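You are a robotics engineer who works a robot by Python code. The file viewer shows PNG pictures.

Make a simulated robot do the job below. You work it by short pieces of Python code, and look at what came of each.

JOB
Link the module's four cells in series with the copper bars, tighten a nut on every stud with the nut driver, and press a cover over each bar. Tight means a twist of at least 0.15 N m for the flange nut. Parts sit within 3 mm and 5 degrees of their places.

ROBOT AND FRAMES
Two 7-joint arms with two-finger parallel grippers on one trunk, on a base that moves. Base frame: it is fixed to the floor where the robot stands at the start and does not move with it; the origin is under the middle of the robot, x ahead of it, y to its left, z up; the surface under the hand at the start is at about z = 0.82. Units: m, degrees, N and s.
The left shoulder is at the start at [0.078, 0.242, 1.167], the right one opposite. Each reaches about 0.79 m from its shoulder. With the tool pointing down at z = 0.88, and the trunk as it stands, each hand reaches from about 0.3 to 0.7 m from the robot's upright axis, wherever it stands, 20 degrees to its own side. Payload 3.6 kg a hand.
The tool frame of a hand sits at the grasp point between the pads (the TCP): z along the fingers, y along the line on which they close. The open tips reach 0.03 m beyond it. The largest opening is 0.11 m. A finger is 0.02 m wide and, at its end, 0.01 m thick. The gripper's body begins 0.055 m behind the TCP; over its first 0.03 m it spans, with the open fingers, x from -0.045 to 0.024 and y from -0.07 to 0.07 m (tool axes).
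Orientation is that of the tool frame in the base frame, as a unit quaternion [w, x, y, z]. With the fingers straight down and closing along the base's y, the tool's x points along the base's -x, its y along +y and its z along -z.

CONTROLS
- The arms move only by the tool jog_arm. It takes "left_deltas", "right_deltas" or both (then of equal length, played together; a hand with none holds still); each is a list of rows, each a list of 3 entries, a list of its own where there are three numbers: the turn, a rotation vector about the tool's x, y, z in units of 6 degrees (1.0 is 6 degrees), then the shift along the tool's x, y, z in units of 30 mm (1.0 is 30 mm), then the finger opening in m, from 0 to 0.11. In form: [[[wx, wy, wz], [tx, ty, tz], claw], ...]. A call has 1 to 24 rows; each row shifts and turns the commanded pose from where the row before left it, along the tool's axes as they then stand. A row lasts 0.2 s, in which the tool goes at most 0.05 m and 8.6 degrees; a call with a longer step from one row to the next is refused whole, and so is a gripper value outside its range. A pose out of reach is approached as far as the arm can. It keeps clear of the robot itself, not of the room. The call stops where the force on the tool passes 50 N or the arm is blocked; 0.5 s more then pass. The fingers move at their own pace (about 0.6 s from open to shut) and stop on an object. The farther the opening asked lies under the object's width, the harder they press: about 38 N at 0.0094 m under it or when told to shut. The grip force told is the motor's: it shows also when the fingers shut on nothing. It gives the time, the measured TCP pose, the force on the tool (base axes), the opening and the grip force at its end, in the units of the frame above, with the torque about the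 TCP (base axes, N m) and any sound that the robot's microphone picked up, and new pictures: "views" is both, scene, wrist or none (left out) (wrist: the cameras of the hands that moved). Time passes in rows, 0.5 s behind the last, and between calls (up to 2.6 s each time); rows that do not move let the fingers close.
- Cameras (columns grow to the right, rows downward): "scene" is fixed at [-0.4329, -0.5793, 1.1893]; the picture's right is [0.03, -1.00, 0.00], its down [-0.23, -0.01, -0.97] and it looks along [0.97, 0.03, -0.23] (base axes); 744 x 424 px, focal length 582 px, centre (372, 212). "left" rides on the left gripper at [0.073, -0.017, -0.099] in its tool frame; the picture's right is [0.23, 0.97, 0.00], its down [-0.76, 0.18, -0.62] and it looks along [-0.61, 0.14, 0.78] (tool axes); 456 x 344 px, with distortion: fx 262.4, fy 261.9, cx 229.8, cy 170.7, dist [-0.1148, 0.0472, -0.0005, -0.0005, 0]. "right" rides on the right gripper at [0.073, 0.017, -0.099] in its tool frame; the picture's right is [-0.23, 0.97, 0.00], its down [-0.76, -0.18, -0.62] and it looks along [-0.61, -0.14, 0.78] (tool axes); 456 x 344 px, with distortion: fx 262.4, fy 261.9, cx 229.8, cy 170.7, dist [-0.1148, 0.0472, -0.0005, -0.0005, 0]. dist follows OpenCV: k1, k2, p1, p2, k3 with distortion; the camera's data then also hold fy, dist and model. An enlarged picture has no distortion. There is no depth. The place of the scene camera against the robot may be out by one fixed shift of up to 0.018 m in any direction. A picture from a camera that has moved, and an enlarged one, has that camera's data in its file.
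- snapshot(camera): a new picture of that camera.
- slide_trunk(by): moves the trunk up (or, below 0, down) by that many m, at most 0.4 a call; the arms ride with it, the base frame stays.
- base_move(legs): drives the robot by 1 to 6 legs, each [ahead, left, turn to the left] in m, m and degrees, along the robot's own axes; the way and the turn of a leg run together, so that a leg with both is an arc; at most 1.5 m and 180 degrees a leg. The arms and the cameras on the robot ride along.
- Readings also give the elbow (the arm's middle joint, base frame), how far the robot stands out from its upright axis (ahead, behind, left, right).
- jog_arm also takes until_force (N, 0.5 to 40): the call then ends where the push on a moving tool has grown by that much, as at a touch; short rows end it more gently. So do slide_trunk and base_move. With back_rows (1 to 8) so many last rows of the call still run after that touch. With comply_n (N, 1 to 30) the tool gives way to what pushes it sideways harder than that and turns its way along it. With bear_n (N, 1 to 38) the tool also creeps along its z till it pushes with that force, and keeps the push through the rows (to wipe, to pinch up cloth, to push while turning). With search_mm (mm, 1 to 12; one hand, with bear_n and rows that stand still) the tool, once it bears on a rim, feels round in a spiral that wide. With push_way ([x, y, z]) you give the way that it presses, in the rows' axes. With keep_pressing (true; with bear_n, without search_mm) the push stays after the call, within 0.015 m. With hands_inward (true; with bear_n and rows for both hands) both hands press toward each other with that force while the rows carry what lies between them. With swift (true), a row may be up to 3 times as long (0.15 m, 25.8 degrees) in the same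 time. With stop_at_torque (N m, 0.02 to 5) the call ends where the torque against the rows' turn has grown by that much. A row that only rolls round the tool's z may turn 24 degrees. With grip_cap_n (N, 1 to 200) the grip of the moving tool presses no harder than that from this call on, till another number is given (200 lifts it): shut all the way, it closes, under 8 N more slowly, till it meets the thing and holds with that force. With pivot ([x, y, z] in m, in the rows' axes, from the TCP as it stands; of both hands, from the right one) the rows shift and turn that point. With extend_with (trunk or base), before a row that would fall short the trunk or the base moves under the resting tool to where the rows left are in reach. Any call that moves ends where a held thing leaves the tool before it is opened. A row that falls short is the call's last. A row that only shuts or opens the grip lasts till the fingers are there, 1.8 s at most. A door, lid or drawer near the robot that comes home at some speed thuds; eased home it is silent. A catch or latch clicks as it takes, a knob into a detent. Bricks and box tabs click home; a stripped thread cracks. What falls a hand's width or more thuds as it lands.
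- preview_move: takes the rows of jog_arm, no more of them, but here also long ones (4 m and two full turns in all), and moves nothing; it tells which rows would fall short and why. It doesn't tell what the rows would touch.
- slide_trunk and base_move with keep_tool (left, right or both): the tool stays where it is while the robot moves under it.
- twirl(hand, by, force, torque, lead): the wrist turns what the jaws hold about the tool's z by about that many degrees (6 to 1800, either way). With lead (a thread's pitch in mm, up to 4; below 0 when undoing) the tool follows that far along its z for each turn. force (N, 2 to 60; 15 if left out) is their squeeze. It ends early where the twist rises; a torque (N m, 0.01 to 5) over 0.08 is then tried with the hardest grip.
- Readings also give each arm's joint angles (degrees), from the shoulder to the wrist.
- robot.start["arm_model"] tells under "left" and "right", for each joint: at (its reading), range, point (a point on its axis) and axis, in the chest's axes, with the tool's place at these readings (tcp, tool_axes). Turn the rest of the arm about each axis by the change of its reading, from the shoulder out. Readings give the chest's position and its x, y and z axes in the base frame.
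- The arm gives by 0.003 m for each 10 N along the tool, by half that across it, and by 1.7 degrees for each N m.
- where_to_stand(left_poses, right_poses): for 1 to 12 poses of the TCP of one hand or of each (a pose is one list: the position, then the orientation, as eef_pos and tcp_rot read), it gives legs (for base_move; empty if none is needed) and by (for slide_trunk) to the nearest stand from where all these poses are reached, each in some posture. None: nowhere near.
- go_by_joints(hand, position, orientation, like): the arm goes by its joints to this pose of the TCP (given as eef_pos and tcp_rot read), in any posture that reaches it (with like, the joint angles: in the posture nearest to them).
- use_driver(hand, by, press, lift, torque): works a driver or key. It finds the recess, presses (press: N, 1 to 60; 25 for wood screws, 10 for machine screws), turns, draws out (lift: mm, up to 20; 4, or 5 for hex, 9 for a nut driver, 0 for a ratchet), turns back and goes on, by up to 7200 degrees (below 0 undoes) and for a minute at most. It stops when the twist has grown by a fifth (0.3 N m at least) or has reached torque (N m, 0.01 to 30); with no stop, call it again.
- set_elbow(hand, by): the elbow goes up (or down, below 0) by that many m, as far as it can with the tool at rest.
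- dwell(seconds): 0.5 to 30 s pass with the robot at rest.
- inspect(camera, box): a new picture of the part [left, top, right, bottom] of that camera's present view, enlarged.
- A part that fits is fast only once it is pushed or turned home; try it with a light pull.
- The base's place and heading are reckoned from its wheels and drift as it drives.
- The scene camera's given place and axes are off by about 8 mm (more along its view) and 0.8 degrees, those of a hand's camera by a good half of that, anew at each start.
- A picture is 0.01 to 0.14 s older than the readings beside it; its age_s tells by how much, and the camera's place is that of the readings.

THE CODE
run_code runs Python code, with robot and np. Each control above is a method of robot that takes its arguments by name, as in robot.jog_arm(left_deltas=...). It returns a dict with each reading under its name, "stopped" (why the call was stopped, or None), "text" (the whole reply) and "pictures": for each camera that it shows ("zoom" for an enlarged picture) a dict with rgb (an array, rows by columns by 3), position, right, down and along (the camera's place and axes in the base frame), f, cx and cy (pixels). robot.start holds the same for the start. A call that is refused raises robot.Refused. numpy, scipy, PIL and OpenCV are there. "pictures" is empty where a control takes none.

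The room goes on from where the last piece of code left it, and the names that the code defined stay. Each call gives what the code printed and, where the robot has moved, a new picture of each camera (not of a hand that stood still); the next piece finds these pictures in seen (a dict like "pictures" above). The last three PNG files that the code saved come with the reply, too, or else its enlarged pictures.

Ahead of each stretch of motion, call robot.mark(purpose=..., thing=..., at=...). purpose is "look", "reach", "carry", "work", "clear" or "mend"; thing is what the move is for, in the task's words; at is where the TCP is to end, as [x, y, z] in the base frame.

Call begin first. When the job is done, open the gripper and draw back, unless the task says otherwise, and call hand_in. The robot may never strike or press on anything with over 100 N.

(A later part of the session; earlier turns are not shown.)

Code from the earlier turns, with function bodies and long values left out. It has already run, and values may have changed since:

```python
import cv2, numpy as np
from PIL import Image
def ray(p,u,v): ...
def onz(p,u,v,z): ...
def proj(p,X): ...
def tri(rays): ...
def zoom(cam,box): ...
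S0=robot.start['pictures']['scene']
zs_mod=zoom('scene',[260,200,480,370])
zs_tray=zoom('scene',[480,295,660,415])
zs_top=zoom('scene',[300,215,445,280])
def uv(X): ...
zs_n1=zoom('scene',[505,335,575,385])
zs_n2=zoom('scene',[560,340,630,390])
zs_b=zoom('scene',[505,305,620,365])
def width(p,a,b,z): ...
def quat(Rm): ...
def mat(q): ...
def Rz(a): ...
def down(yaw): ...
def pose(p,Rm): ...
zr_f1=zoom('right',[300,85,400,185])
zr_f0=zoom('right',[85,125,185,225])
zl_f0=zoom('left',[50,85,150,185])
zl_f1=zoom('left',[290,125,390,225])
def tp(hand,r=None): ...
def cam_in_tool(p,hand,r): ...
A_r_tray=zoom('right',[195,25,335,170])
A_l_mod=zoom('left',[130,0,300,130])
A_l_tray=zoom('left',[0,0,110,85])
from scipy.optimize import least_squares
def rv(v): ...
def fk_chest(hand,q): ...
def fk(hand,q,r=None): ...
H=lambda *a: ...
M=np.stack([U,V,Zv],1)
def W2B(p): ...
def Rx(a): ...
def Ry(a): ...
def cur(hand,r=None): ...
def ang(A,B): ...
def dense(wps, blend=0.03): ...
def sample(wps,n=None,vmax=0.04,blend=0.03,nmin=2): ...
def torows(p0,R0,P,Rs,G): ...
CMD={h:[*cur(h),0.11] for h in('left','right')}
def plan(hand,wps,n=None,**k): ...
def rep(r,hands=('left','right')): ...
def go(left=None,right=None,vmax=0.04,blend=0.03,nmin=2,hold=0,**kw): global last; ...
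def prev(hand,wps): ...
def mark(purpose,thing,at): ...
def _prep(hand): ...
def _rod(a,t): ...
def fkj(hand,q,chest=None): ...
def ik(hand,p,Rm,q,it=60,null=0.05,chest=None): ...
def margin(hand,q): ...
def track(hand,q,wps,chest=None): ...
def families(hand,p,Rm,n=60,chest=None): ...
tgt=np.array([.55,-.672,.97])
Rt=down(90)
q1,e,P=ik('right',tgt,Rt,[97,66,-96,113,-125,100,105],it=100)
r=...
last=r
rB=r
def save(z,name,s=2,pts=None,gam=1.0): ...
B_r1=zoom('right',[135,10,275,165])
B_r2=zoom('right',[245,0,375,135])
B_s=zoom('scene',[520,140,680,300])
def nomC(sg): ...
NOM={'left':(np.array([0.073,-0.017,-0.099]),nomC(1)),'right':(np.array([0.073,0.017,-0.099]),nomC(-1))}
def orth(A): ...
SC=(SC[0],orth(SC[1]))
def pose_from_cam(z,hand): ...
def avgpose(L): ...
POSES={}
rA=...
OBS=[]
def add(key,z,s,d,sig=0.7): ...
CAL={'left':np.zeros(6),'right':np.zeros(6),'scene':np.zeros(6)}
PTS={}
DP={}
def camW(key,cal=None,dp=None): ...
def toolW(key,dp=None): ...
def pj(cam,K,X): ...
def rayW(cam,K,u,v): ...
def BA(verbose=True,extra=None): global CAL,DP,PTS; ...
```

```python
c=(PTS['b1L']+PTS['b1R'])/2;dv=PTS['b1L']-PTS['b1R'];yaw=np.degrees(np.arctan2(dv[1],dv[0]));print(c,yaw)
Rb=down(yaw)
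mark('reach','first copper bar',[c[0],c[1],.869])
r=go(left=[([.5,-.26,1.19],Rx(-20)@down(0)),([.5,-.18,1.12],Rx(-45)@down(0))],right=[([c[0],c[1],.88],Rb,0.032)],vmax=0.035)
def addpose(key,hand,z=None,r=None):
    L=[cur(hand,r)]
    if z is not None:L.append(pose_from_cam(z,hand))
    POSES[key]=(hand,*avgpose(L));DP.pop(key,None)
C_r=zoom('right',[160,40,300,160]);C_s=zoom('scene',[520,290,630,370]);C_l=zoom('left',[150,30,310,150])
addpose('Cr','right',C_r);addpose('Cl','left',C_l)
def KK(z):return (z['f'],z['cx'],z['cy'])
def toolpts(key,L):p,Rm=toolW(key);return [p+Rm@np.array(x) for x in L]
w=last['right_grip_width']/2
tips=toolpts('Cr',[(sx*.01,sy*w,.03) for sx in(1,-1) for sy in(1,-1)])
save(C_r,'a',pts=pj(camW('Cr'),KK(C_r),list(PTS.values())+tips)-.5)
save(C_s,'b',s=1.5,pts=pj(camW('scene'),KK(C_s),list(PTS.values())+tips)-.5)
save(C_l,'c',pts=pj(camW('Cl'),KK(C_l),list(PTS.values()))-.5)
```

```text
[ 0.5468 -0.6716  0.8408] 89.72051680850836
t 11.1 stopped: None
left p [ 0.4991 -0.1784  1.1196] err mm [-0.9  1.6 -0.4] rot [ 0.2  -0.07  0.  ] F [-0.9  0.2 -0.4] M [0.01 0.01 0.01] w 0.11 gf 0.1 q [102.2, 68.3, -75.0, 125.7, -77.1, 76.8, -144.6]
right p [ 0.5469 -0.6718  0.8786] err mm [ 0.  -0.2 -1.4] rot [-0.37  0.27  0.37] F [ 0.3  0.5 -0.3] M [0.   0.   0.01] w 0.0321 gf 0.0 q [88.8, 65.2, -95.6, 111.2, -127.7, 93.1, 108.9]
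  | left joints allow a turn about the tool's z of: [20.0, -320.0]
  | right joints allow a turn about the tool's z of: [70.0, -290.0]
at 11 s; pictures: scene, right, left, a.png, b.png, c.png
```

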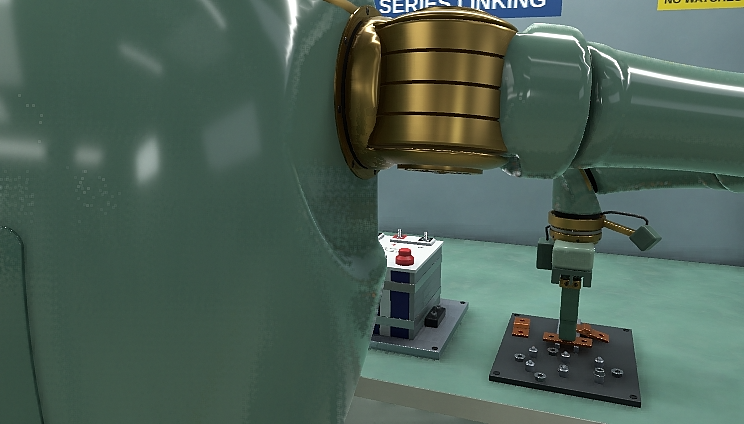

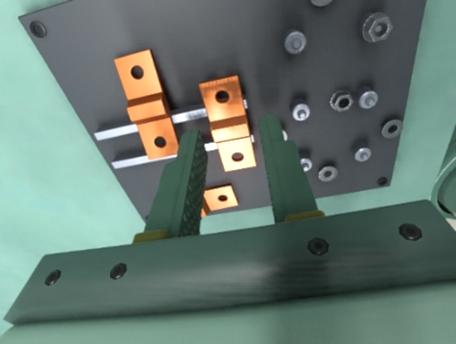

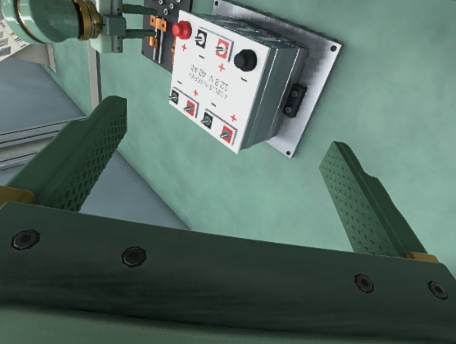

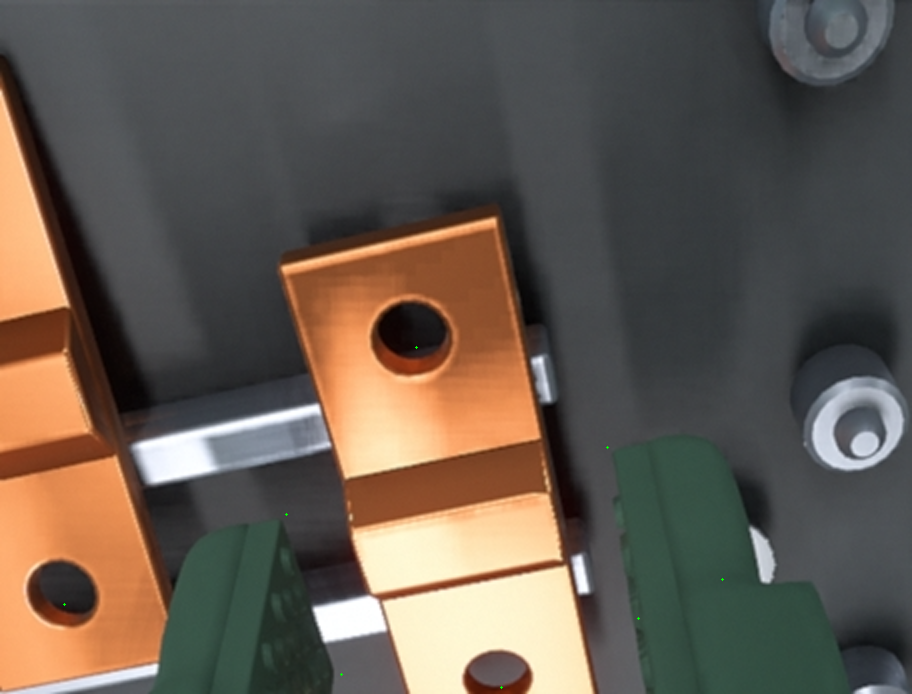

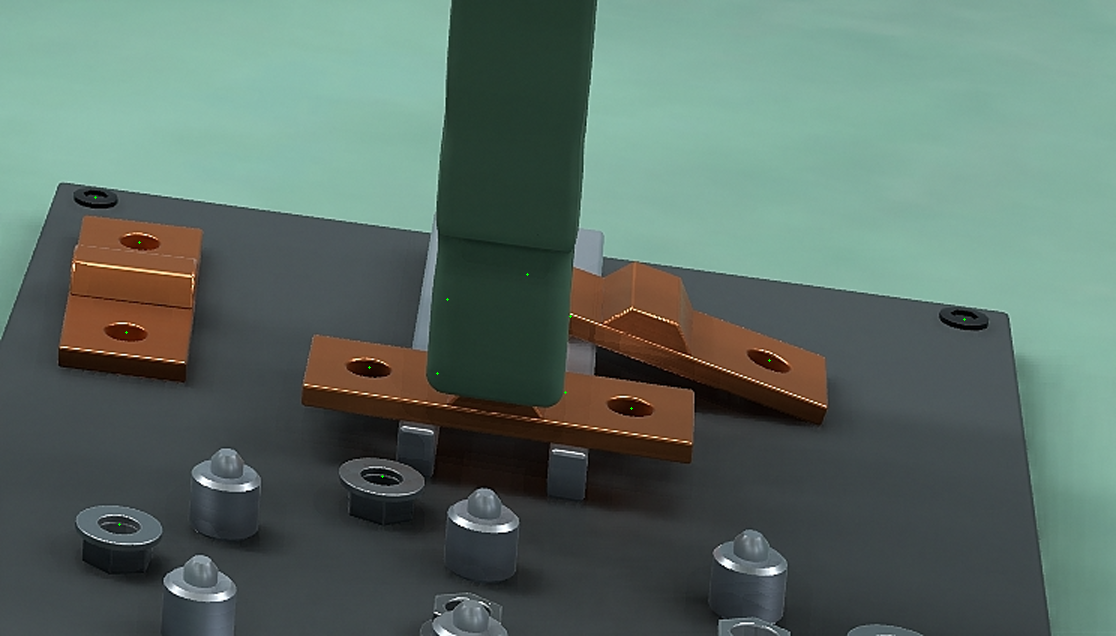

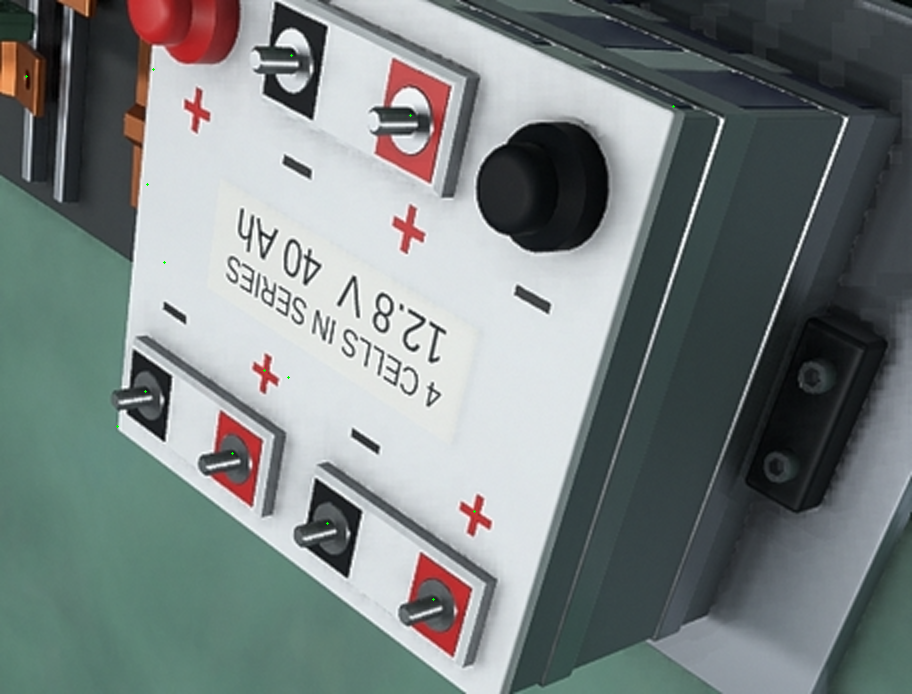

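```python
FG=np.zeros(3)
def BA(verbose=True,extra=None):
    global CAL,PTS,DP,FG
    cnt={}
    for o in OBS:
        if isinstance(o[2],str):cnt.setdefault(o[2],set()).add(o[0])
    names=sorted(n for n in cnt if len(cnt[n])>1)
    keys=sorted({o[0] for o in OBS if o[0]!='scene'}|{o[2][0] for o in OBS if not isinstance(o[2],str)})
    ob=[o for o in OBS if not isinstance(o[2],str) or o[2] in names]
    for n in names:
        if n not in PTS: PTS[n]=tri([rayW(camW(o[0]),o[1],o[3],o[4]) for o in ob if o[2]==n])[0]
    x0=np.r_[CAL['left'],CAL['right'],CAL['scene'],np.concatenate([DP.get(k,np.zeros(6)) for k in keys]),np.concatenate([PTS[n] for n in names]),FG]
    def un(x):
        cal={'left':x[:6],'right':x[6:12],'scene':x[12:18]};dp={k:x[18+6*i:24+6*i] for i,k in enumerate(keys)};o=18+6*len(keys)
        return cal,dp,{n:x[o+3*i:o+3*i+3] for i,n in enumerate(names)},x[-3:]
    Ks=np.array([o[1] for o in ob]);UV=np.array([o[3:5] for o in ob]);SG=np.array([o[5] for o in ob])
    def f(x):
        cal,dp,P,fg=un(x);cams={k:camW(k,cal,dp) for k in keys+['scene']};tl={k:toolW(k,dp) for k in keys}
        X=np.array([P[n] if isinstance(n,str) else tl[n[0]][0]+tl[n[0]][1]@(np.array(n[1:4])+np.sign(n[1:4])*fg) for n in (o[2] for o in ob)])
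        c=np.einsum('ni,nij->nj',X-np.array([cams[o[0]][0] for o in ob]),np.array([cams[o[0]][1] for o in ob]))
        e=[((Ks[:,1:]+Ks[:,:1]*c[:,:2]/c[:,2:]-UV)/SG[:,None]).ravel()]
        for h in('left','right'):e.append(cal[h]/np.r_[[.005]*3,[.009]*3])
        e.append(cal['scene']/np.r_[[.015]*3,[.02]*3])
        for k in keys:e.append(dp[k]/np.r_[[.0004]*3,[.002]*3]/SIG.get(k,1))
        e.append(fg/np.array([.001,.001,.0007]))
        if extra:e.append(extra(P))
        return np.concatenate(e)
    s=least_squares(f,x0,x_scale=1e-3,loss='soft_l1',f_scale=2)
    CAL,dp,P,FG=un(s.x);DP.update(dp);PTS.update(P)
    if verbose:
        e=f(s.x);print('rms',np.sqrt(np.mean(e[:2*len(ob)]**2)),'finger',FG*1000)
        sd=np.sqrt(np.diag(np.linalg.inv(s.jac.T@s.jac)))
        for i,h in enumerate(CAL):print(h,(CAL[h][:3]*1000).round(1),np.degrees(CAL[h][3:]).round(2),'sd',(sd[6*i:6*i+3]*1000).round(1),np.degrees(sd[6*i+3:6*i+6]).round(2))
        for k in keys:print(k,(DP[k][:3]*1000).round(1),np.degrees(DP[k][3:]).round(2))
        for i,o in enumerate(ob):
            if np.abs(e[2*i:2*i+2]).max()>2.2:print('  res',o[0],o[2],(e[2*i:2*i+2]*o[5]).round(1))
SIG={'Ar':1.3,'Al':1.3,'Cl':1.3}
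def addpose(key,hand,z=None,r=None):
    L=[cur(hand,r),CMD[hand][:2],CMD[hand][:2]]
    if z is not None:L.append(pose_from_cam(z,hand))
    POSES[key]=(hand,*avgpose(L));DP.pop(key,None)
addpose('Cr','right',C_r);addpose('Cl','left',C_l)
add('Cr',C_r,2,{'b1R':(412,335),'b2L':(61,592),'b1L':(497,677),'pin2':(865,441),'pin3':(841,31),('Cr',.01,.016,.03):(614,447),('Cr',.01,-.016,.03):(279,518),('Cr',-.01,-.016,.03):(333,676)},0.8)
add('Br',B_r1,2,{'pin2':(804,272),'pin3':(784,44),'pin1':(820,454)},0.6)
add('Br',B_r2,2,{'pin2':(318,368),'pin3':(294,111),'pin1':(335,571),'pin5':(549,315)},0.6)
add('Ar',A_r_tray,2,{'pin2':(449,339),'pin3':(338,365),'pin1':(564,313),'pin5':(431,226),'pin4':(554,196)},0.8)
add('scene',C_s,1.5,{'pin1':(227,452),'pin2':(485,492),'pin3':(750,533),'pin4':(200,559),'pin5':(472,603)},1.2)
add('scene',C_s,1.5,{('Cr',-.01,.025,.03):(425,388),('Cr',.01,.025,.03):(563,408)},3)
add('Cl',C_l,2,{'p1':(196,110),'p2':(408,228),'p3':(265,374),'p4':(475,515),'F-':(291,60),'F+':(410,120),'B4':(147,396),'B3':(232,459),'B2':(328,528),'B1':(434,605),'tFL':(675,109),'tBR':(118,428),
   'sF-':(256,59),'sF+':(374,121),'sB4':(115,398),'sB3':(203,464),'sB2':(300,534),'sB1':(405,615)},0.7)
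add('Al',A_l_mod,2,{'sF-':(355,152),'sF+':(527,194),'sB4':(159,525),'sB3':(308,555),'sB2':(450,586),'sB1':(588,615)},0.7)
add('scene',zs_top,1,{'sF+':(247,195),'sF-':(391,209),'sB1':(255,95),'sB2':(382,106),'sB3':(513,119),'sB4':(646,131)},1)
BA()
for n in PTS:print(n,PTS[n])
print(toolW('Cr')[0],CMD['right'][0])
```

```text
rms 0.4259825457428364 finger [-0.0317  1.0138 -0.2221]
left [-2.6  0.2  5.2] [0.11 0.49 0.33] sd [0.5 0.5 0.8] [0.14 0.15 0.14]
right [ 3.8 -0.2 -0.4] [ 0.08 -0.01 -0.01] sd [0.5 0.4 0.8] [0.15 0.15 0.13]
scene [ -1.8  10.4 -11.4] [-0.05 -0.38 -0.38] sd [1.4 2.  2.3] [0.11 0.16 0.13]
Al [-0.1  0.1  0.1] [ 0.01 -0.04 -0.02]
Ar [ 0.2  0.  -0. ] [-0.    0.01 -0.01]
Br [ 0.2 -0.3 -0.1] [ 0.01 -0.05 -0.  ]
Cl [-0.1  0.  -0.1] [ 0.02  0.04 -0.09]
Cr [-0.2  0.2  0.1] [0.   0.03 0.04]
B1 [ 0.6144 -0.3292  0.9405]
B2 [ 0.6141 -0.3712  0.9408]
B3 [ 0.6137 -0.4134  0.9408]
B4 [ 0.6138 -0.4555  0.9403]
F+ [ 0.5082 -0.3706  0.9399]
F- [ 0.5078 -0.4128  0.9403]
b1L [ 0.5472 -0.6512  0.8406]
b1R [ 0.5469 -0.6932  0.8402]
b2L [ 0.5907 -0.675   0.8435]
b2R [ 0.5902 -0.7158  0.834 ]
b3b [ 0.6098 -0.6067  0.8314]
b3f [ 0.5679 -0.609   0.8315]
mBR [ 0.6475 -0.5098  0.8316]
mFL [ 0.4747 -0.2743  0.8318]
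nA [ 0.4446 -0.6457  0.8336]
nB [ 0.4871 -0.6168  0.8337]
nC [ 0.5201 -0.6554  0.8336]
nD [ 0.4877 -0.7325  0.8339]
p3 [ 0.5893 -0.4132  0.9334]
p4 [ 0.5897 -0.329   0.9333]
sBL [ 0.6366 -0.5956  0.8282]
sBR [ 0.6356 -0.7498  0.828 ]
sFL [ 0.4429 -0.5942  0.8277]
sFR [ 0.4416 -0.7484  0.8281]
tBR [ 0.6365 -0.4779  0.933 ]
tFL [ 0.4857 -0.3062  0.9324]
p1 [ 0.5328 -0.4551  0.9337]
p2 [ 0.5333 -0.3708  0.9335]
pin1 [ 0.5044 -0.6317  0.841 ]
pin2 [ 0.5039 -0.6718  0.8411]
pin3 [ 0.5037 -0.7118  0.8412]
pin4 [ 0.4644 -0.6313  0.841 ]
pin5 [ 0.4641 -0.6715  0.8412]
sB1 [ 0.6147 -0.3289  0.9514]
sB2 [ 0.6141 -0.3712  0.9516]
sB3 [ 0.6139 -0.4134  0.9515]
sB4 [ 0.6133 -0.4554  0.952 ]
sF+ [ 0.5086 -0.3705  0.9514]
sF- [ 0.5084 -0.4128  0.9518]
[ 0.5464 -0.6715  0.8796] [ 0.5468 -0.6716  0.88  ]
at 11 s; pictures: none, as the robot has not moved
```

```python
def grip(hand,w,cap=None,hold=1,**kw):
    global last
    if cap is not None: kw['grip_cap_n']=cap
    r=robot.jog_arm(**{hand+'_deltas':[[[0,0,0],[0,0,0],float(w)]]*hold},**kw);last=r
    CMD[hand][2]=w;rep(r,[hand]);return r
c=(PTS['b1L']+PTS['b1R'])/2
r=go(right=[([c[0]+.0002,c[1],.8688],None,0.028)],vmax=0.005,until_force=5)
if not r['stopped']:
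    r=grip('right',0.0,cap=20)
    D_r=zoom('right',[170,60,290,180]);D_s=zoom('scene',[520,290,630,370]);addpose('Dr','right',D_r)
    save(D_r,'a');save(D_s,'b',s=1.5)
```

```text
t 13.0 stopped: None
right p [ 0.5485 -0.6734  0.8687] err mm [ 1.2 -1.3 -0.1] rot [-0.37  0.27  0.37] F [ 0.2 -0.7 -0.1] M [-0.01 -0.03  0.02] w 0.0286 gf 0.0 q [87.4, 64.9, -95.7, 110.2, -127.9, 91.5, 109.1]
  | right joints allow a turn about the tool's z of: [70.0, -290.0]
t 13.5 stopped: None
right p [ 0.5483 -0.6737  0.8689] err mm [ 1.  -1.6  0.1] rot [-0.23 -0.12  0.31] F [ 0.3 -0.8  1.5] M [-0.03  0.04  0.01] w 0.0216 gf 12.9 q [87.3, 65.1, -95.6, 110.5, -128.0, 91.3, 109.2]
  | right joints allow a turn about the tool's z of: [70.0, -290.0]
at 14 s; pictures: scene, right, a.png, b.png
```

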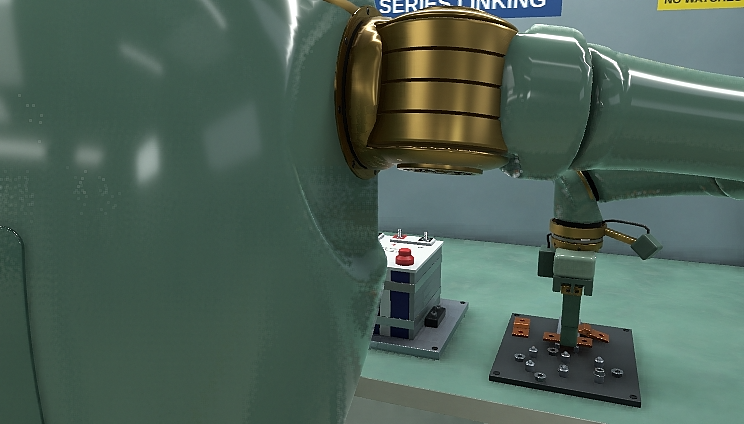

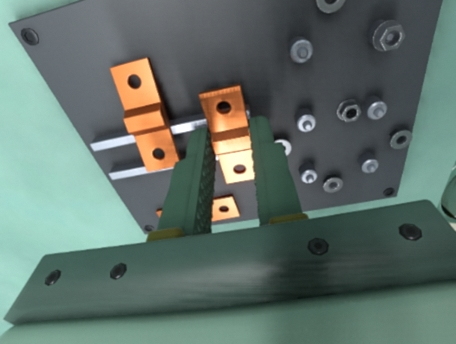

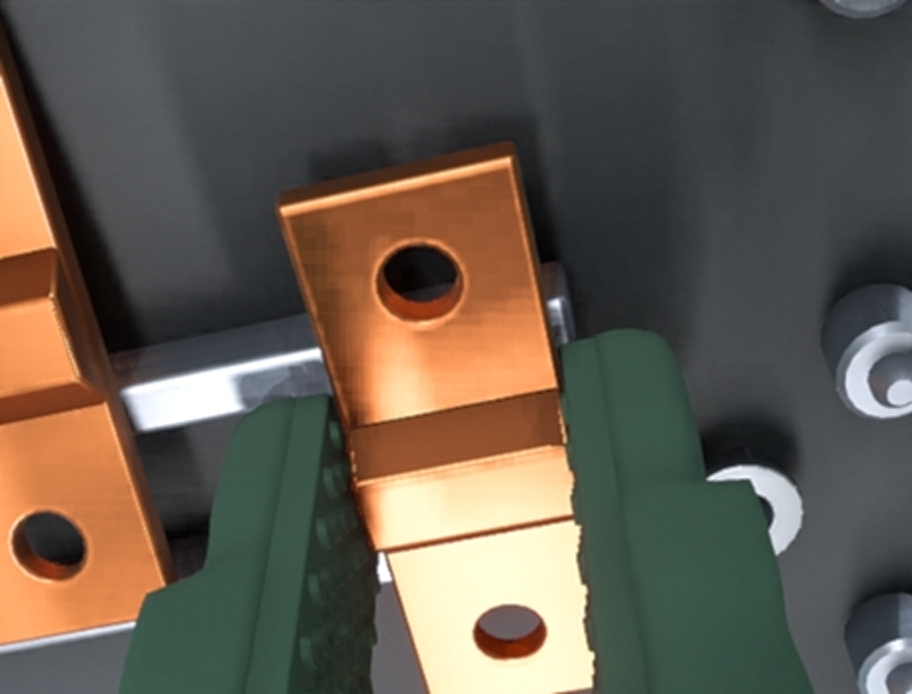

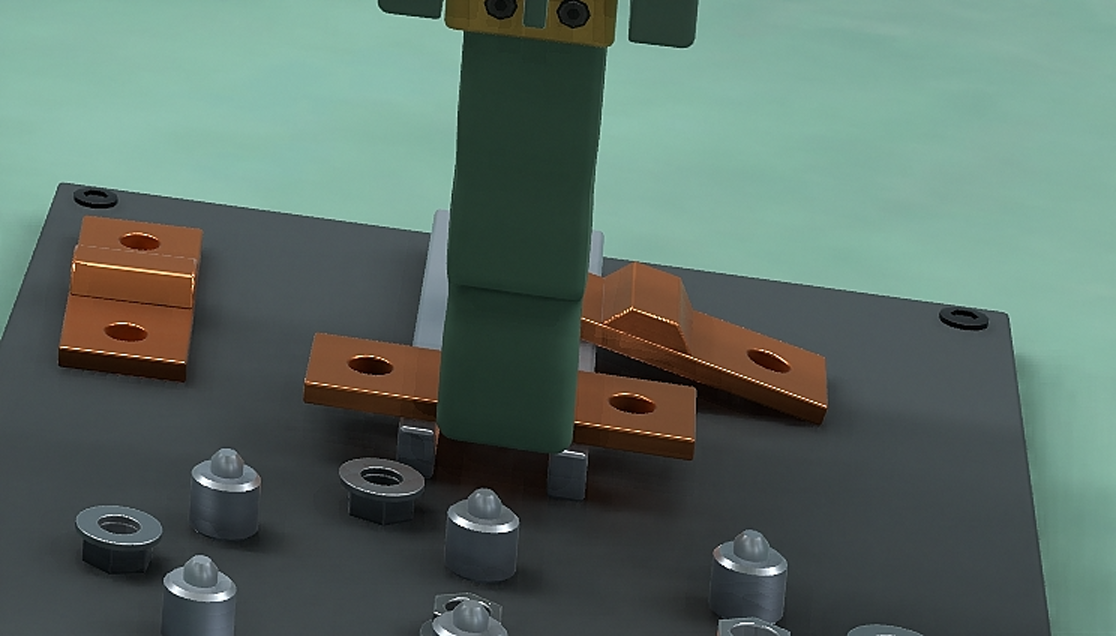

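```python
t=(PTS['sB1']+PTS['sB2'])/2;dv=PTS['sB1']-PTS['sB4'];YM=np.degrees(np.arctan2(dv[1],dv[0]));print(t,YM)
p0=CMD['right'][0]
mark('carry','first copper bar',[t[0],t[1],.972])
r=go(right=[([p0[0],p0[1],.93],None),([p0[0]+.01,-.62,1.015],None),([t[0],t[1]-.03,1.02],down(YM)),([t[0],t[1],.990],down(YM))],vmax=0.04,blend=0.03,hold=1)
E_r=zoom('right',[170,60,290,180]);E_r2=zoom('right',[150,0,420,200]);E_l=zoom('left',[150,60,280,160]);addpose('Er','right',E_r)
save(E_r,'a',pts=pj(camW('Er'),KK(E_r),list(PTS.values()))-.5);save(E_r2,'b',pts=pj(camW('Er'),KK(E_r2),list(PTS.values()))-.5);save(E_l,'c',pts=pj(camW('Cl'),KK(E_l),list(PTS.values()))-.5)
```

```text
[ 0.6144 -0.35    0.9515] 89.3429114860467
t 16.7 stopped: None
right p [ 0.6141 -0.3483  0.9911] err mm [-0.3  1.8  1.1] rot [ 0.25 -0.04  0.02] F [ 0.1 -0.6 -0.9] M [-0.02 -0.01 -0.01] w 0.0214 gf 18.8 q [100.4, 10.7, -88.8, 82.9, -125.4, 111.3, 126.0]
  | right joints allow a turn about the tool's z of: [60.0, -300.0]
at 17 s; pictures: scene, right, a.png, b.png, c.png
```

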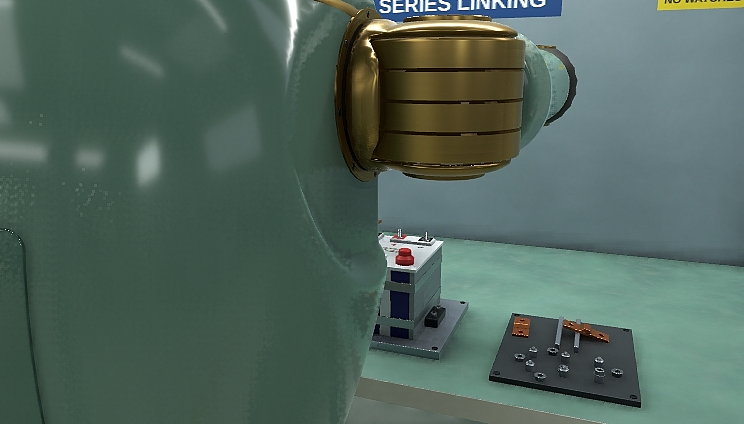

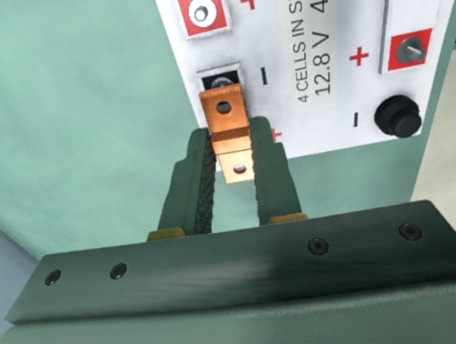

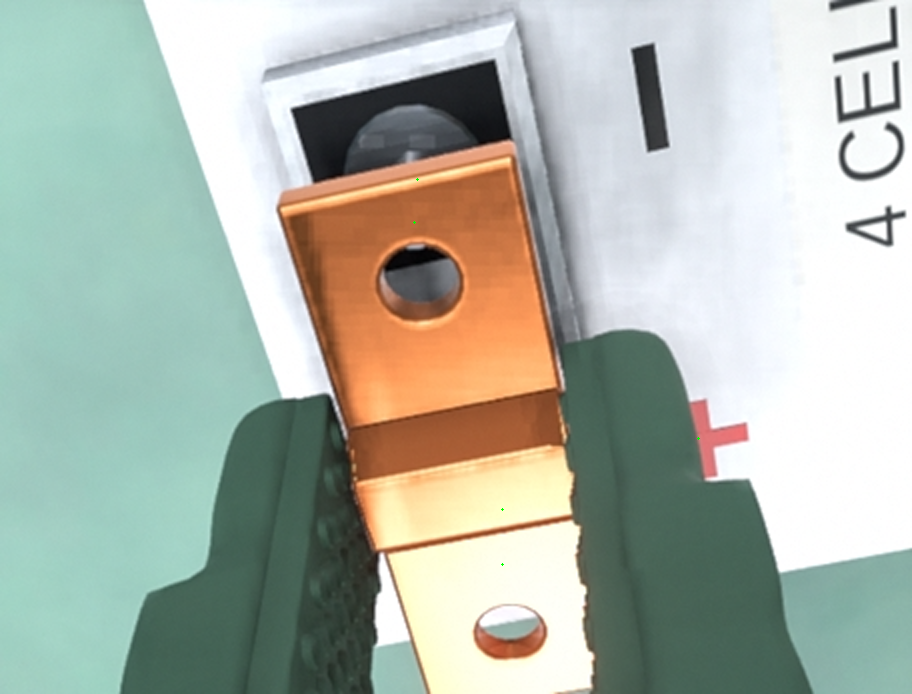

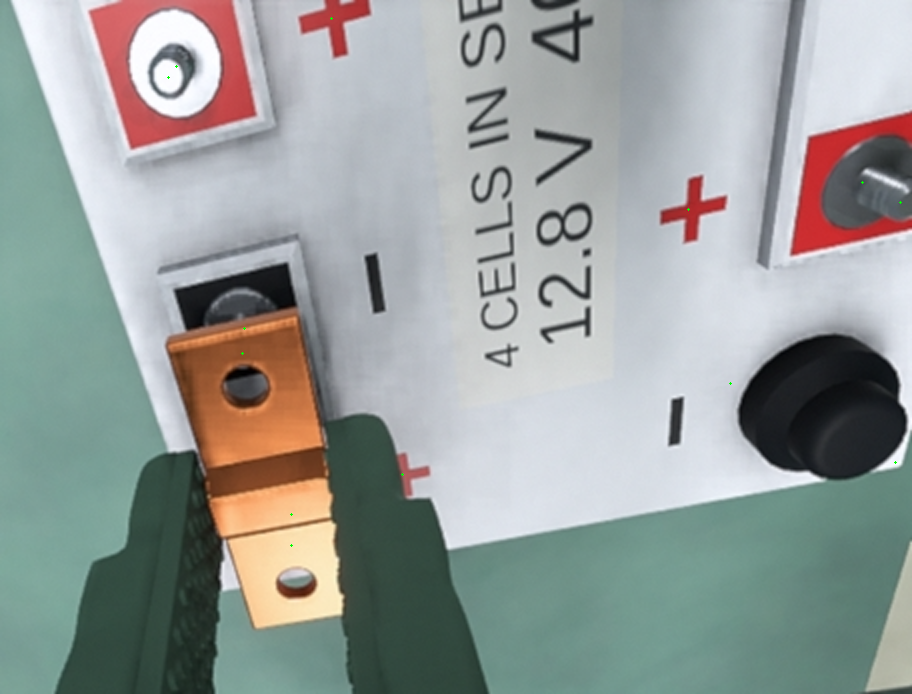

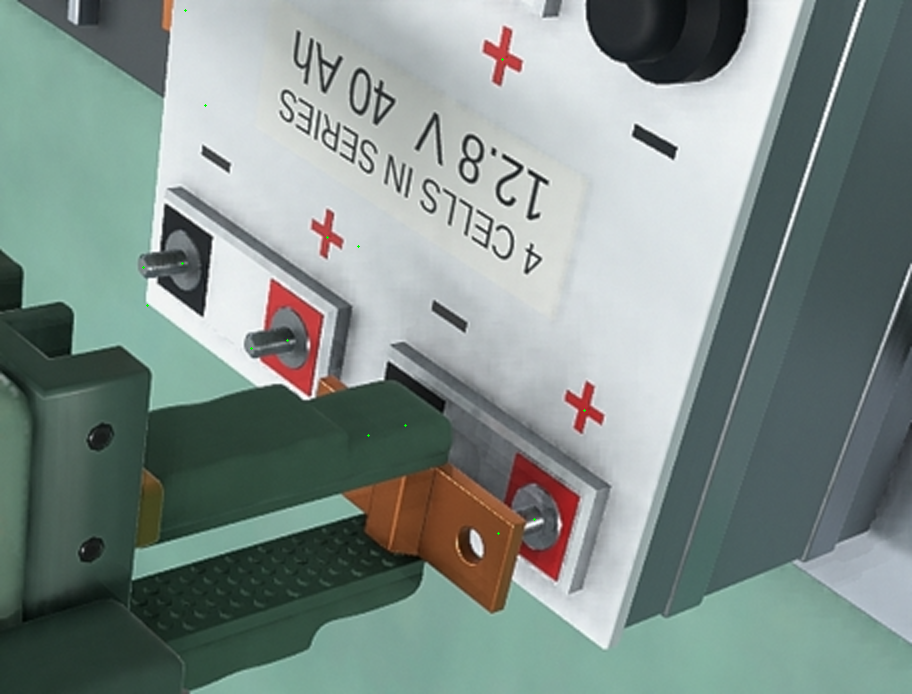

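```python
def blob(z,uv0,rad,kind):
    im=z['rgb'].astype(float);u0,v0=uv0
    for it in range(3):
        yy,xx=np.mgrid[0:im.shape[0],0:im.shape[1]];m=((xx+.5-u0)**2+(yy+.5-v0)**2)<rad**2
        if m.sum()<10:return None
        f=im[...,0]-(im[...,1]+im[...,2])/2 if kind=='red' else -im.mean(2)
        lo,hi=np.percentile(f[m],30),np.percentile(f[m],98)
        w=np.clip((f-lo)/(hi-lo+1e-6)*2-.5,0,1)*m
        u0,v0=(w*(xx+.5)).sum()/w.sum(),(w*(yy+.5)).sum()/w.sum()
    return u0,v0
def addb(key,z,names,guess=None):
    out=[]
    for n in names:
        X=PTS[n] if n in PTS else guess[n]
        cam=camW(key);q=pj(cam,KK(z),X)[0];rad=0.0075*z['f']/((X-cam[0])@cam[1][:,2])
        b=blob(z,q,rad,'red' if n[0]=='p' else 'dark');OBS.append((key,KK(z),n,b[0],b[1],0.35));out.append((n,(np.array(b)-q).round(1).tolist()))
    print(key,out)
G={'m1':PTS['p2']+[0,.042,0],'m2':PTS['p2']+[0,-.042,0],'m3':PTS['p3']+[0,.042,0],'m4':PTS['p3']+[0,-.042,0]}
OBS[:]=[o for o in OBS if not(o[0] in('Al','Cl') and o[2] in('p1','p2','p3','p4'))]
addb('Al',A_l_mod,['p1','p2','p3','p4','m1','m2','m3','m4'],G)
addb('Cl',C_l,['p1','p2','p3','p4','m1','m2','m3','m4'],G)
addb('Cl',E_l,['p2','p3','p4','m1','m3','m4'],G)
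addb('Er',E_r2,['p2','m1','m3'],G); addb('Er',E_r,['m3'],G)
add('Er',E_r2,2,{'p3':(335,18),'B3':(175,62),'sB3':(168,77),'F+':(872,183)},0.7)
add('Er',E_r,2,{'p4':(705,438)},0.9)
add('Cl',E_l,2,{'sB4':(144,266),'sB3':(250,345),'B4':(183,260),'B3':(288,337),'B1':(537,517)},0.7)
add('Er',E_r,2,{'hN':(420,281),'hF':(510,631),('Er',.01,.0107,.03):(563,345),('Er',.01,-.0107,.03):(329,394)},0.6)
add('Cl',E_l,2,{'hF':(472,545)},0.6)
BA()
for n in PTS:
    if n[0] in'spmhBF':print(n,PTS[n])
def twopts(key,z,a,b,L,s=2):
    cam=camW(key);o,d1=rayW(cam,KK(z),(a[0]+.5)/s,(a[1]+.5)/s);o,d2=rayW(cam,KK(z),(b[0]+.5)/s,(b[1]+.5)/s)
    d1=d1/-d1[2];d2=d2/-d2[2];h=L/np.linalg.norm(d1-d2);return o+h*d1,o+h*d2
print(twopts('Er',E_r,(420,281),(510,631),0.042),toolW('Er')[0])
```

```text
Al [('p1', [0.0, -0.2]), ('p2', [-0.2, 0.1]), ('p3', [-0.2, -0.2]), ('p4', [-0.2, -0.0]), ('m1', [-0.1, 0.6]), ('m2', [-0.3, -0.6]), ('m3', [-0.2, 0.4]), ('m4', [-0.2, -0.6])]
Cl [('p1', [0.2, -0.0]), ('p2', [-0.0, 0.4]), ('p3', [-0.1, -0.3]), ('p4', [-0.2, 0.1]), ('m1', [0.3, 1.2]), ('m2', [0.0, -0.4]), ('m3', [0.2, 0.5]), ('m4', [-0.1, -0.7])]
Cl [('p2', [0.1, -1.9]), ('p3', [-0.4, -1.9]), ('p4', [-0.4, -1.5]), ('m1', [0.3, -0.6]), ('m3', [0.0, -1.1]), ('m4', [-0.4, -2.6])]
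Er [('p2', [2.7, -0.1]), ('m1', [1.1, 0.8]), ('m3', [0.7, -0.1])]
Er [('m3', [1.2, -0.3])]
rms 0.6740205342081822 finger [-0.1171  1.0008 -0.1281]
left [-2.5  0.1  5.2] [0.1  0.47 0.31] sd [0.5 0.5 0.8] [0.13 0.14 0.13]
right [ 4.  -0.   0.1] [ 0.18 -0.08  0.  ] sd [0.4 0.4 0.7] [0.14 0.14 0.1 ]
scene [ -1.7   9.9 -11.4] [-0.01 -0.38 -0.37] sd [1.2 1.7 2.2] [0.1  0.15 0.11]
Al [-0.  -0.1  0. ] [ 0.   -0.03 -0.01]
Ar [ 0.2  0.2 -0. ] [0.07 0.04 0.01]
Br [ 0.1 -0.3 -0. ] [ 0.01 -0.03  0.01]
Cl [-0.2  0.1  0.2] [ 0.    0.03 -0.08]
Cr [-0.2  0.2  0.3] [0.   0.03 0.04]
Er [ 0.  -0.  -0.4] [ 0.01 -0.08 -0.02]
  res Cl p2 [ 0.  -0.9]
  res Cl p4 [-0.1 -1. ]
  res Cl m1 [-0. -1.]
  res Cl m3 [-0.1 -0.9]
  res Cl p2 [-0.1  1.3]
  res Cl p3 [0.1 0.8]
  res Cl m1 [-0.   0.9]
  res Cl m4 [0.1 0.9]
B1 [ 0.6143 -0.3292  0.9405]
B2 [ 0.614  -0.3713  0.941 ]
B3 [ 0.6137 -0.4139  0.9408]
B4 [ 0.6136 -0.4556  0.9406]
F+ [ 0.5079 -0.3708  0.9404]
F- [ 0.5078 -0.413   0.9406]
mBR [ 0.6474 -0.5098  0.8318]
mFL [ 0.4746 -0.2745  0.8321]
p3 [ 0.5888 -0.4133  0.934 ]
p4 [ 0.5895 -0.3293  0.9336]
sBL [ 0.6367 -0.5957  0.8282]
sBR [ 0.6358 -0.7498  0.828 ]
sFL [ 0.4431 -0.5943  0.8277]
sFR [ 0.4418 -0.7484  0.828 ]
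p1 [ 0.5328 -0.4551  0.9339]
p2 [ 0.5332 -0.371   0.9337]
pin1 [ 0.5045 -0.6318  0.841 ]
pin2 [ 0.5041 -0.6718  0.8411]
pin3 [ 0.5039 -0.7118  0.8412]
pin4 [ 0.4645 -0.6314  0.841 ]
pin5 [ 0.4643 -0.6716  0.8412]
sB1 [ 0.6148 -0.329   0.9516]
sB2 [ 0.6141 -0.3713  0.9519]
sB3 [ 0.6139 -0.4135  0.9518]
sB4 [ 0.6133 -0.4555  0.9521]
sF+ [ 0.5086 -0.3706  0.9517]
sF- [ 0.5084 -0.4129  0.952 ]
hF [ 0.6146 -0.3273  0.961 ]
m1 [ 0.5335 -0.3289  0.9335]
m2 [ 0.5331 -0.4131  0.9336]
m3 [ 0.5893 -0.3715  0.9335]
m4 [ 0.5886 -0.4553  0.934 ]
(array([ 0.6137, -0.3701,  0.9622]), array([ 0.6145, -0.3281,  0.9622])) [ 0.6141 -0.3499  0.9898]
at 17 s; pictures: none, as the robot has not moved
```

```python
POSES['El']=POSES['Cl'];SIG['El']=1.5
OBS[:]=[(('El',)+o[1:] if o[0]=='Cl' and o[1]==KK(E_l) else o) for o in OBS]
BA(verbose=False)
p0=CMD['right'][0]
p1=p0+[.0003,-.0014,-.005]
r=go(right=[(p1,Rz(.2)@CMD['right'][1]),([p1[0],p1[1],.9705],None)],vmax=0.004,blend=0.001,until_force=4)
F_r=zoom('right',[170,60,290,180]);F_l=zoom('left',[170,80,250,150]);save(F_r,'a');save(F_l,'b')
```

```text
t 18.8 stopped: stopped in row 7 (right hand): the force on the tool changed by as much as was asked; the commanded pose now lies on the row's line, as far along as the tool got
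right p [ 0.6142 -0.3513  0.9724] err mm [-0.5  0.2  1.9] rot [ 0.19 -0.13 -0.18] F [-0.2 -0.3 -0.4] M [0.01 0.01 0.  ] w 0.0214 gf 18.5 q [98.6, 11.1, -89.4, 83.3, -126.3, 109.7, 126.7]
  | right joints allow a turn about the tool's z of: [60.0, -300.0]
  | stopped in row 7 (right hand): the force on the tool changed by as much as was asked; the commanded pose now lies on the row's line, as far along as the tool got
at 19 s; pictures: scene, right, a.png, b.png
```

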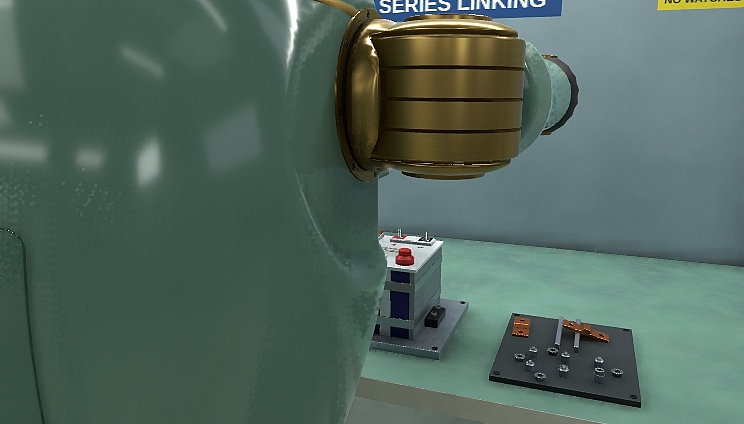

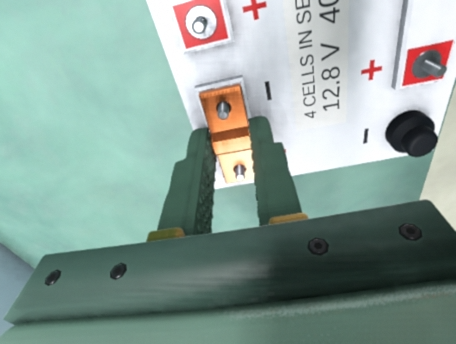

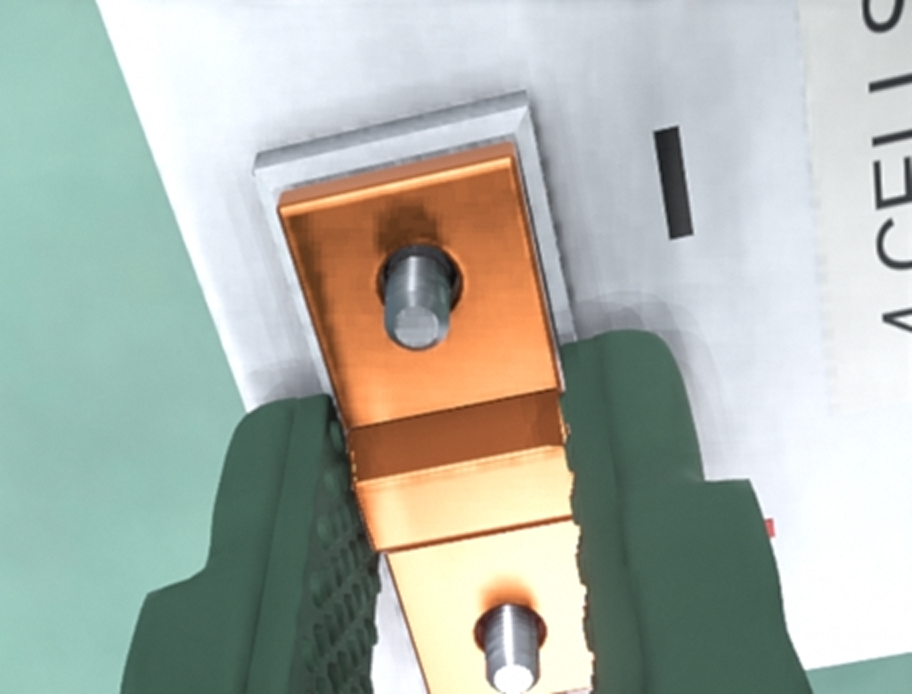

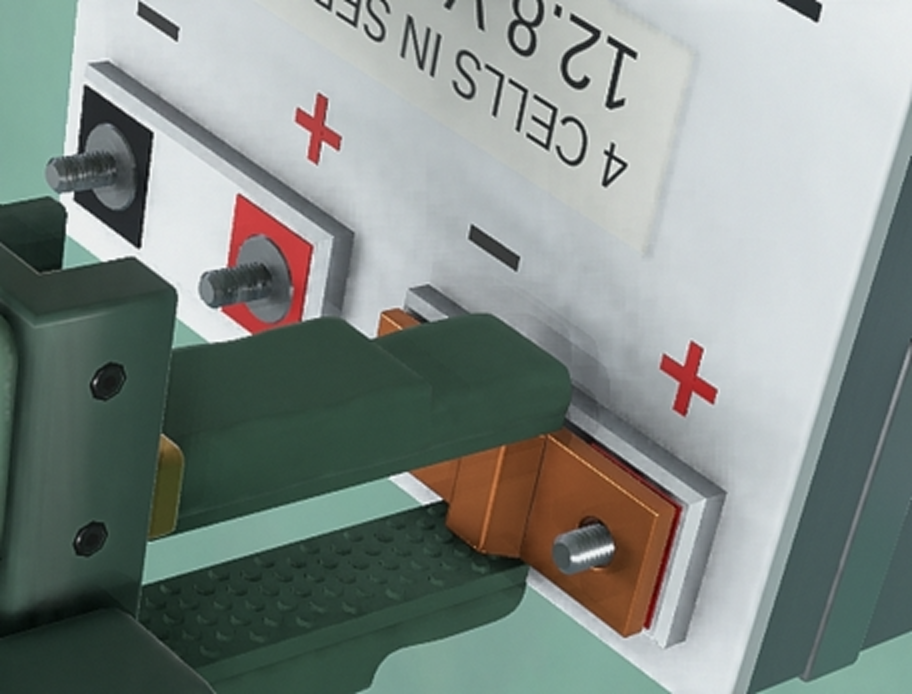

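```python
def frame_from(a,b):
    # tool frame for a bar with holes a (camera side) and b
    x=(a-b)/np.linalg.norm(a-b);z=np.array([0,0,-1.]);z-=x*(z@x);z/=np.linalg.norm(z);return np.stack([x,np.cross(z,x),z],1)
mark('clear','first copper bar',CMD['right'][0]+[0,0,.04])
r=grip('right',0.032)
R2=frame_from(PTS['b2R'],PTS['b2L']);g2=(PTS['b2R']+PTS['b2L'])/2-R2[:,2]*0.0284
p0=CMD['right'][0]
mark('reach','second copper bar',g2)
r=go(right=[(p0+[0,0,.045],None),([.60,-.62,1.02],None),(g2-R2[:,2]*.08,R2),(g2-R2[:,2]*.012,R2)],blend=0.025,hold=1)
G_r=zoom('right',[170,40,290,160]);G_s=zoom('scene',[520,290,630,370]);G_l=zoom('left',[170,80,250,150]);addpose('Gr','right',G_r)
w=last['right_grip_width']/2
save(G_r,'a',pts=pj(camW('Gr'),KK(G_r),list(PTS.values()))-.5);save(G_s,'b',s=1.5);save(G_l,'c')
```

```text
t 19.6 stopped: None
right p [ 0.6148 -0.3514  0.9719] err mm [ 0.6 -0.1 -0.5] rot [0.07 0.09 0.  ] F [ 0.2  0.1 -0.3] M [-0.02 -0.02  0.01] w 0.0324 gf 0.1 q [98.5, 11.1, -89.4, 83.2, -126.3, 109.7, 126.6]
  | right joints allow a turn about the tool's z of: [60.0, -300.0]
t 23.1 stopped: None
right p [ 0.5922 -0.7068  0.8795] err mm [ 1.7 -2.2  1.7] rot [-0.23  0.26  0.08] F [-0.  -0.2  0.9] M [0.04 0.01 0.  ] w 0.0324 gf 0.1 q [84.6, 65.7, -88.6, 93.6, -110.0, 86.3, 90.4]
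  | right joints allow a turn about the tool's z of: [80.0, -260.0]
at 23 s; pictures: scene, right, a.png, b.png, c.png
```

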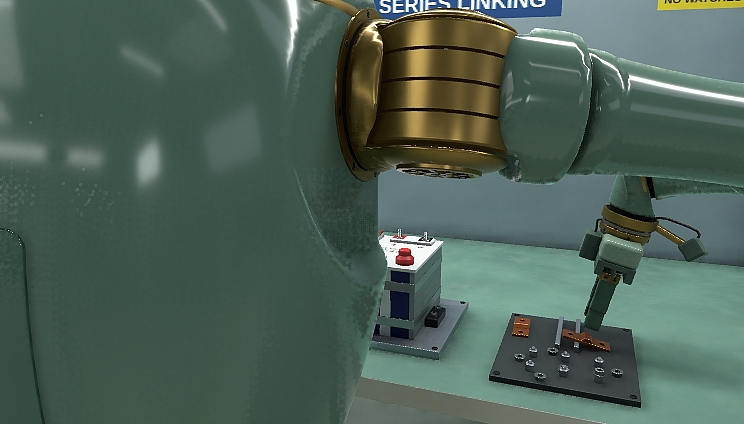

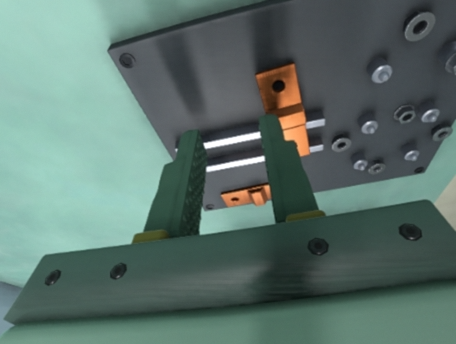

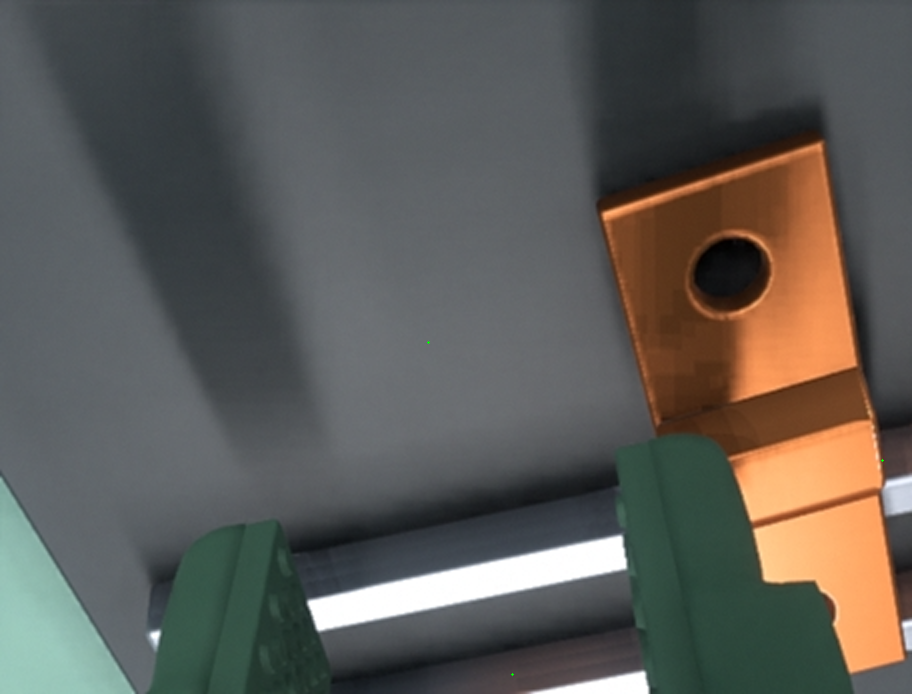

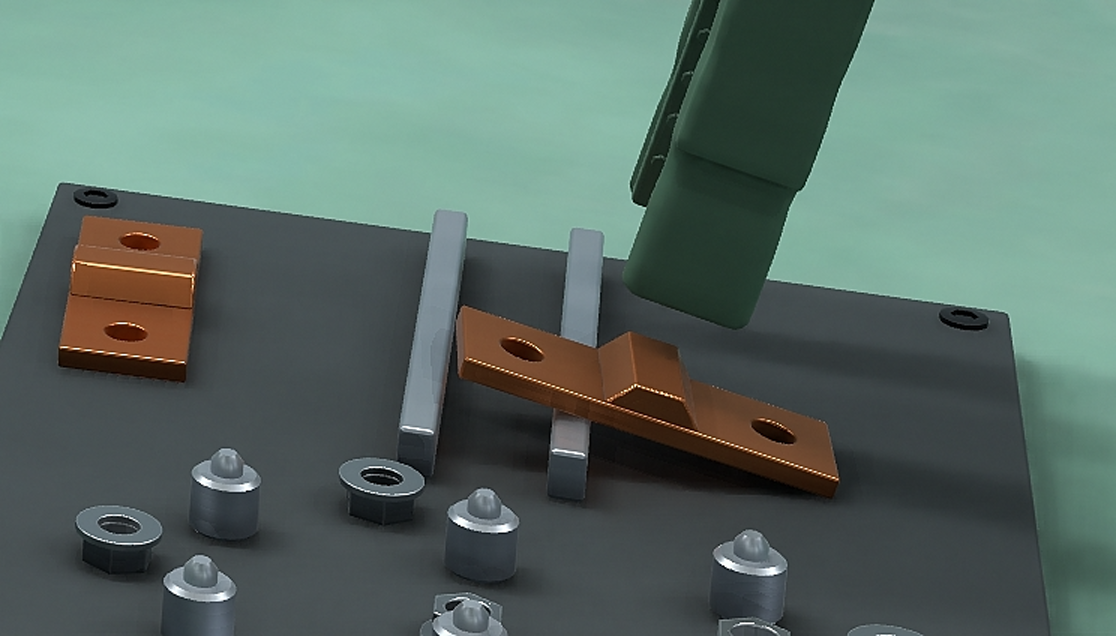

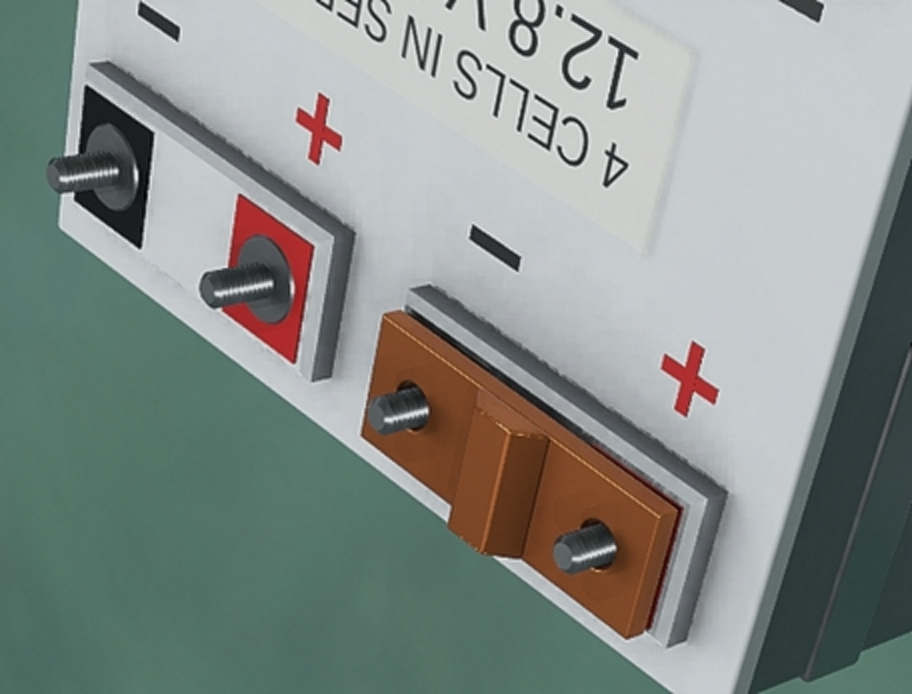

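```python
G_r2=zoom('right',[240,0,456,190])
save(G_r2,'a',pts=pj(camW('Gr'),KK(G_r2),[PTS[n] for n in PTS if n[0]=='n' or n[:3]=='pin'])-.5)
add('Gr',G_r,2,{'c2R':(729,274)},.6);add('scene',G_s,1.5,{'c2R':(773,431)},.8)
print(tri([rayW(camW('Gr'),KK(G_r),729.5/2,274.5/2),rayW(camW('scene'),KK(G_s),773.5/1.5,431.5/1.5)]))
def hit(key,z,s,u,v,zz):
    o,d=rayW(camW(key),KK(z),(u+.5)/s,(v+.5)/s);return o+d*(zz-o[2])/d[2]
print(hit('scene',G_s,1.5,773,431,.834),hit('scene',G_s,1.5,521,349,.8435),hit('Gr',G_r,2,729,274,.834))
print(toolW('Gr')[0],CMD['right'][0],cur('right')[0],pose_from_cam(G_r,'right')[0])
```

```text
(array([ 0.56  , -0.7159,  0.8341]), [0.000199175354204563, 0.0001991753542045323])
[ 0.5599 -0.7161  0.834 ] [ 0.557  -0.6752  0.8435] [ 0.5601 -0.7156  0.834 ]
[ 0.5911 -0.706   0.8787] [ 0.5904 -0.7046  0.8778] [ 0.5922 -0.7068  0.8795] [ 0.5915 -0.7079  0.8796]
at 23 s; pictures: a.png
```

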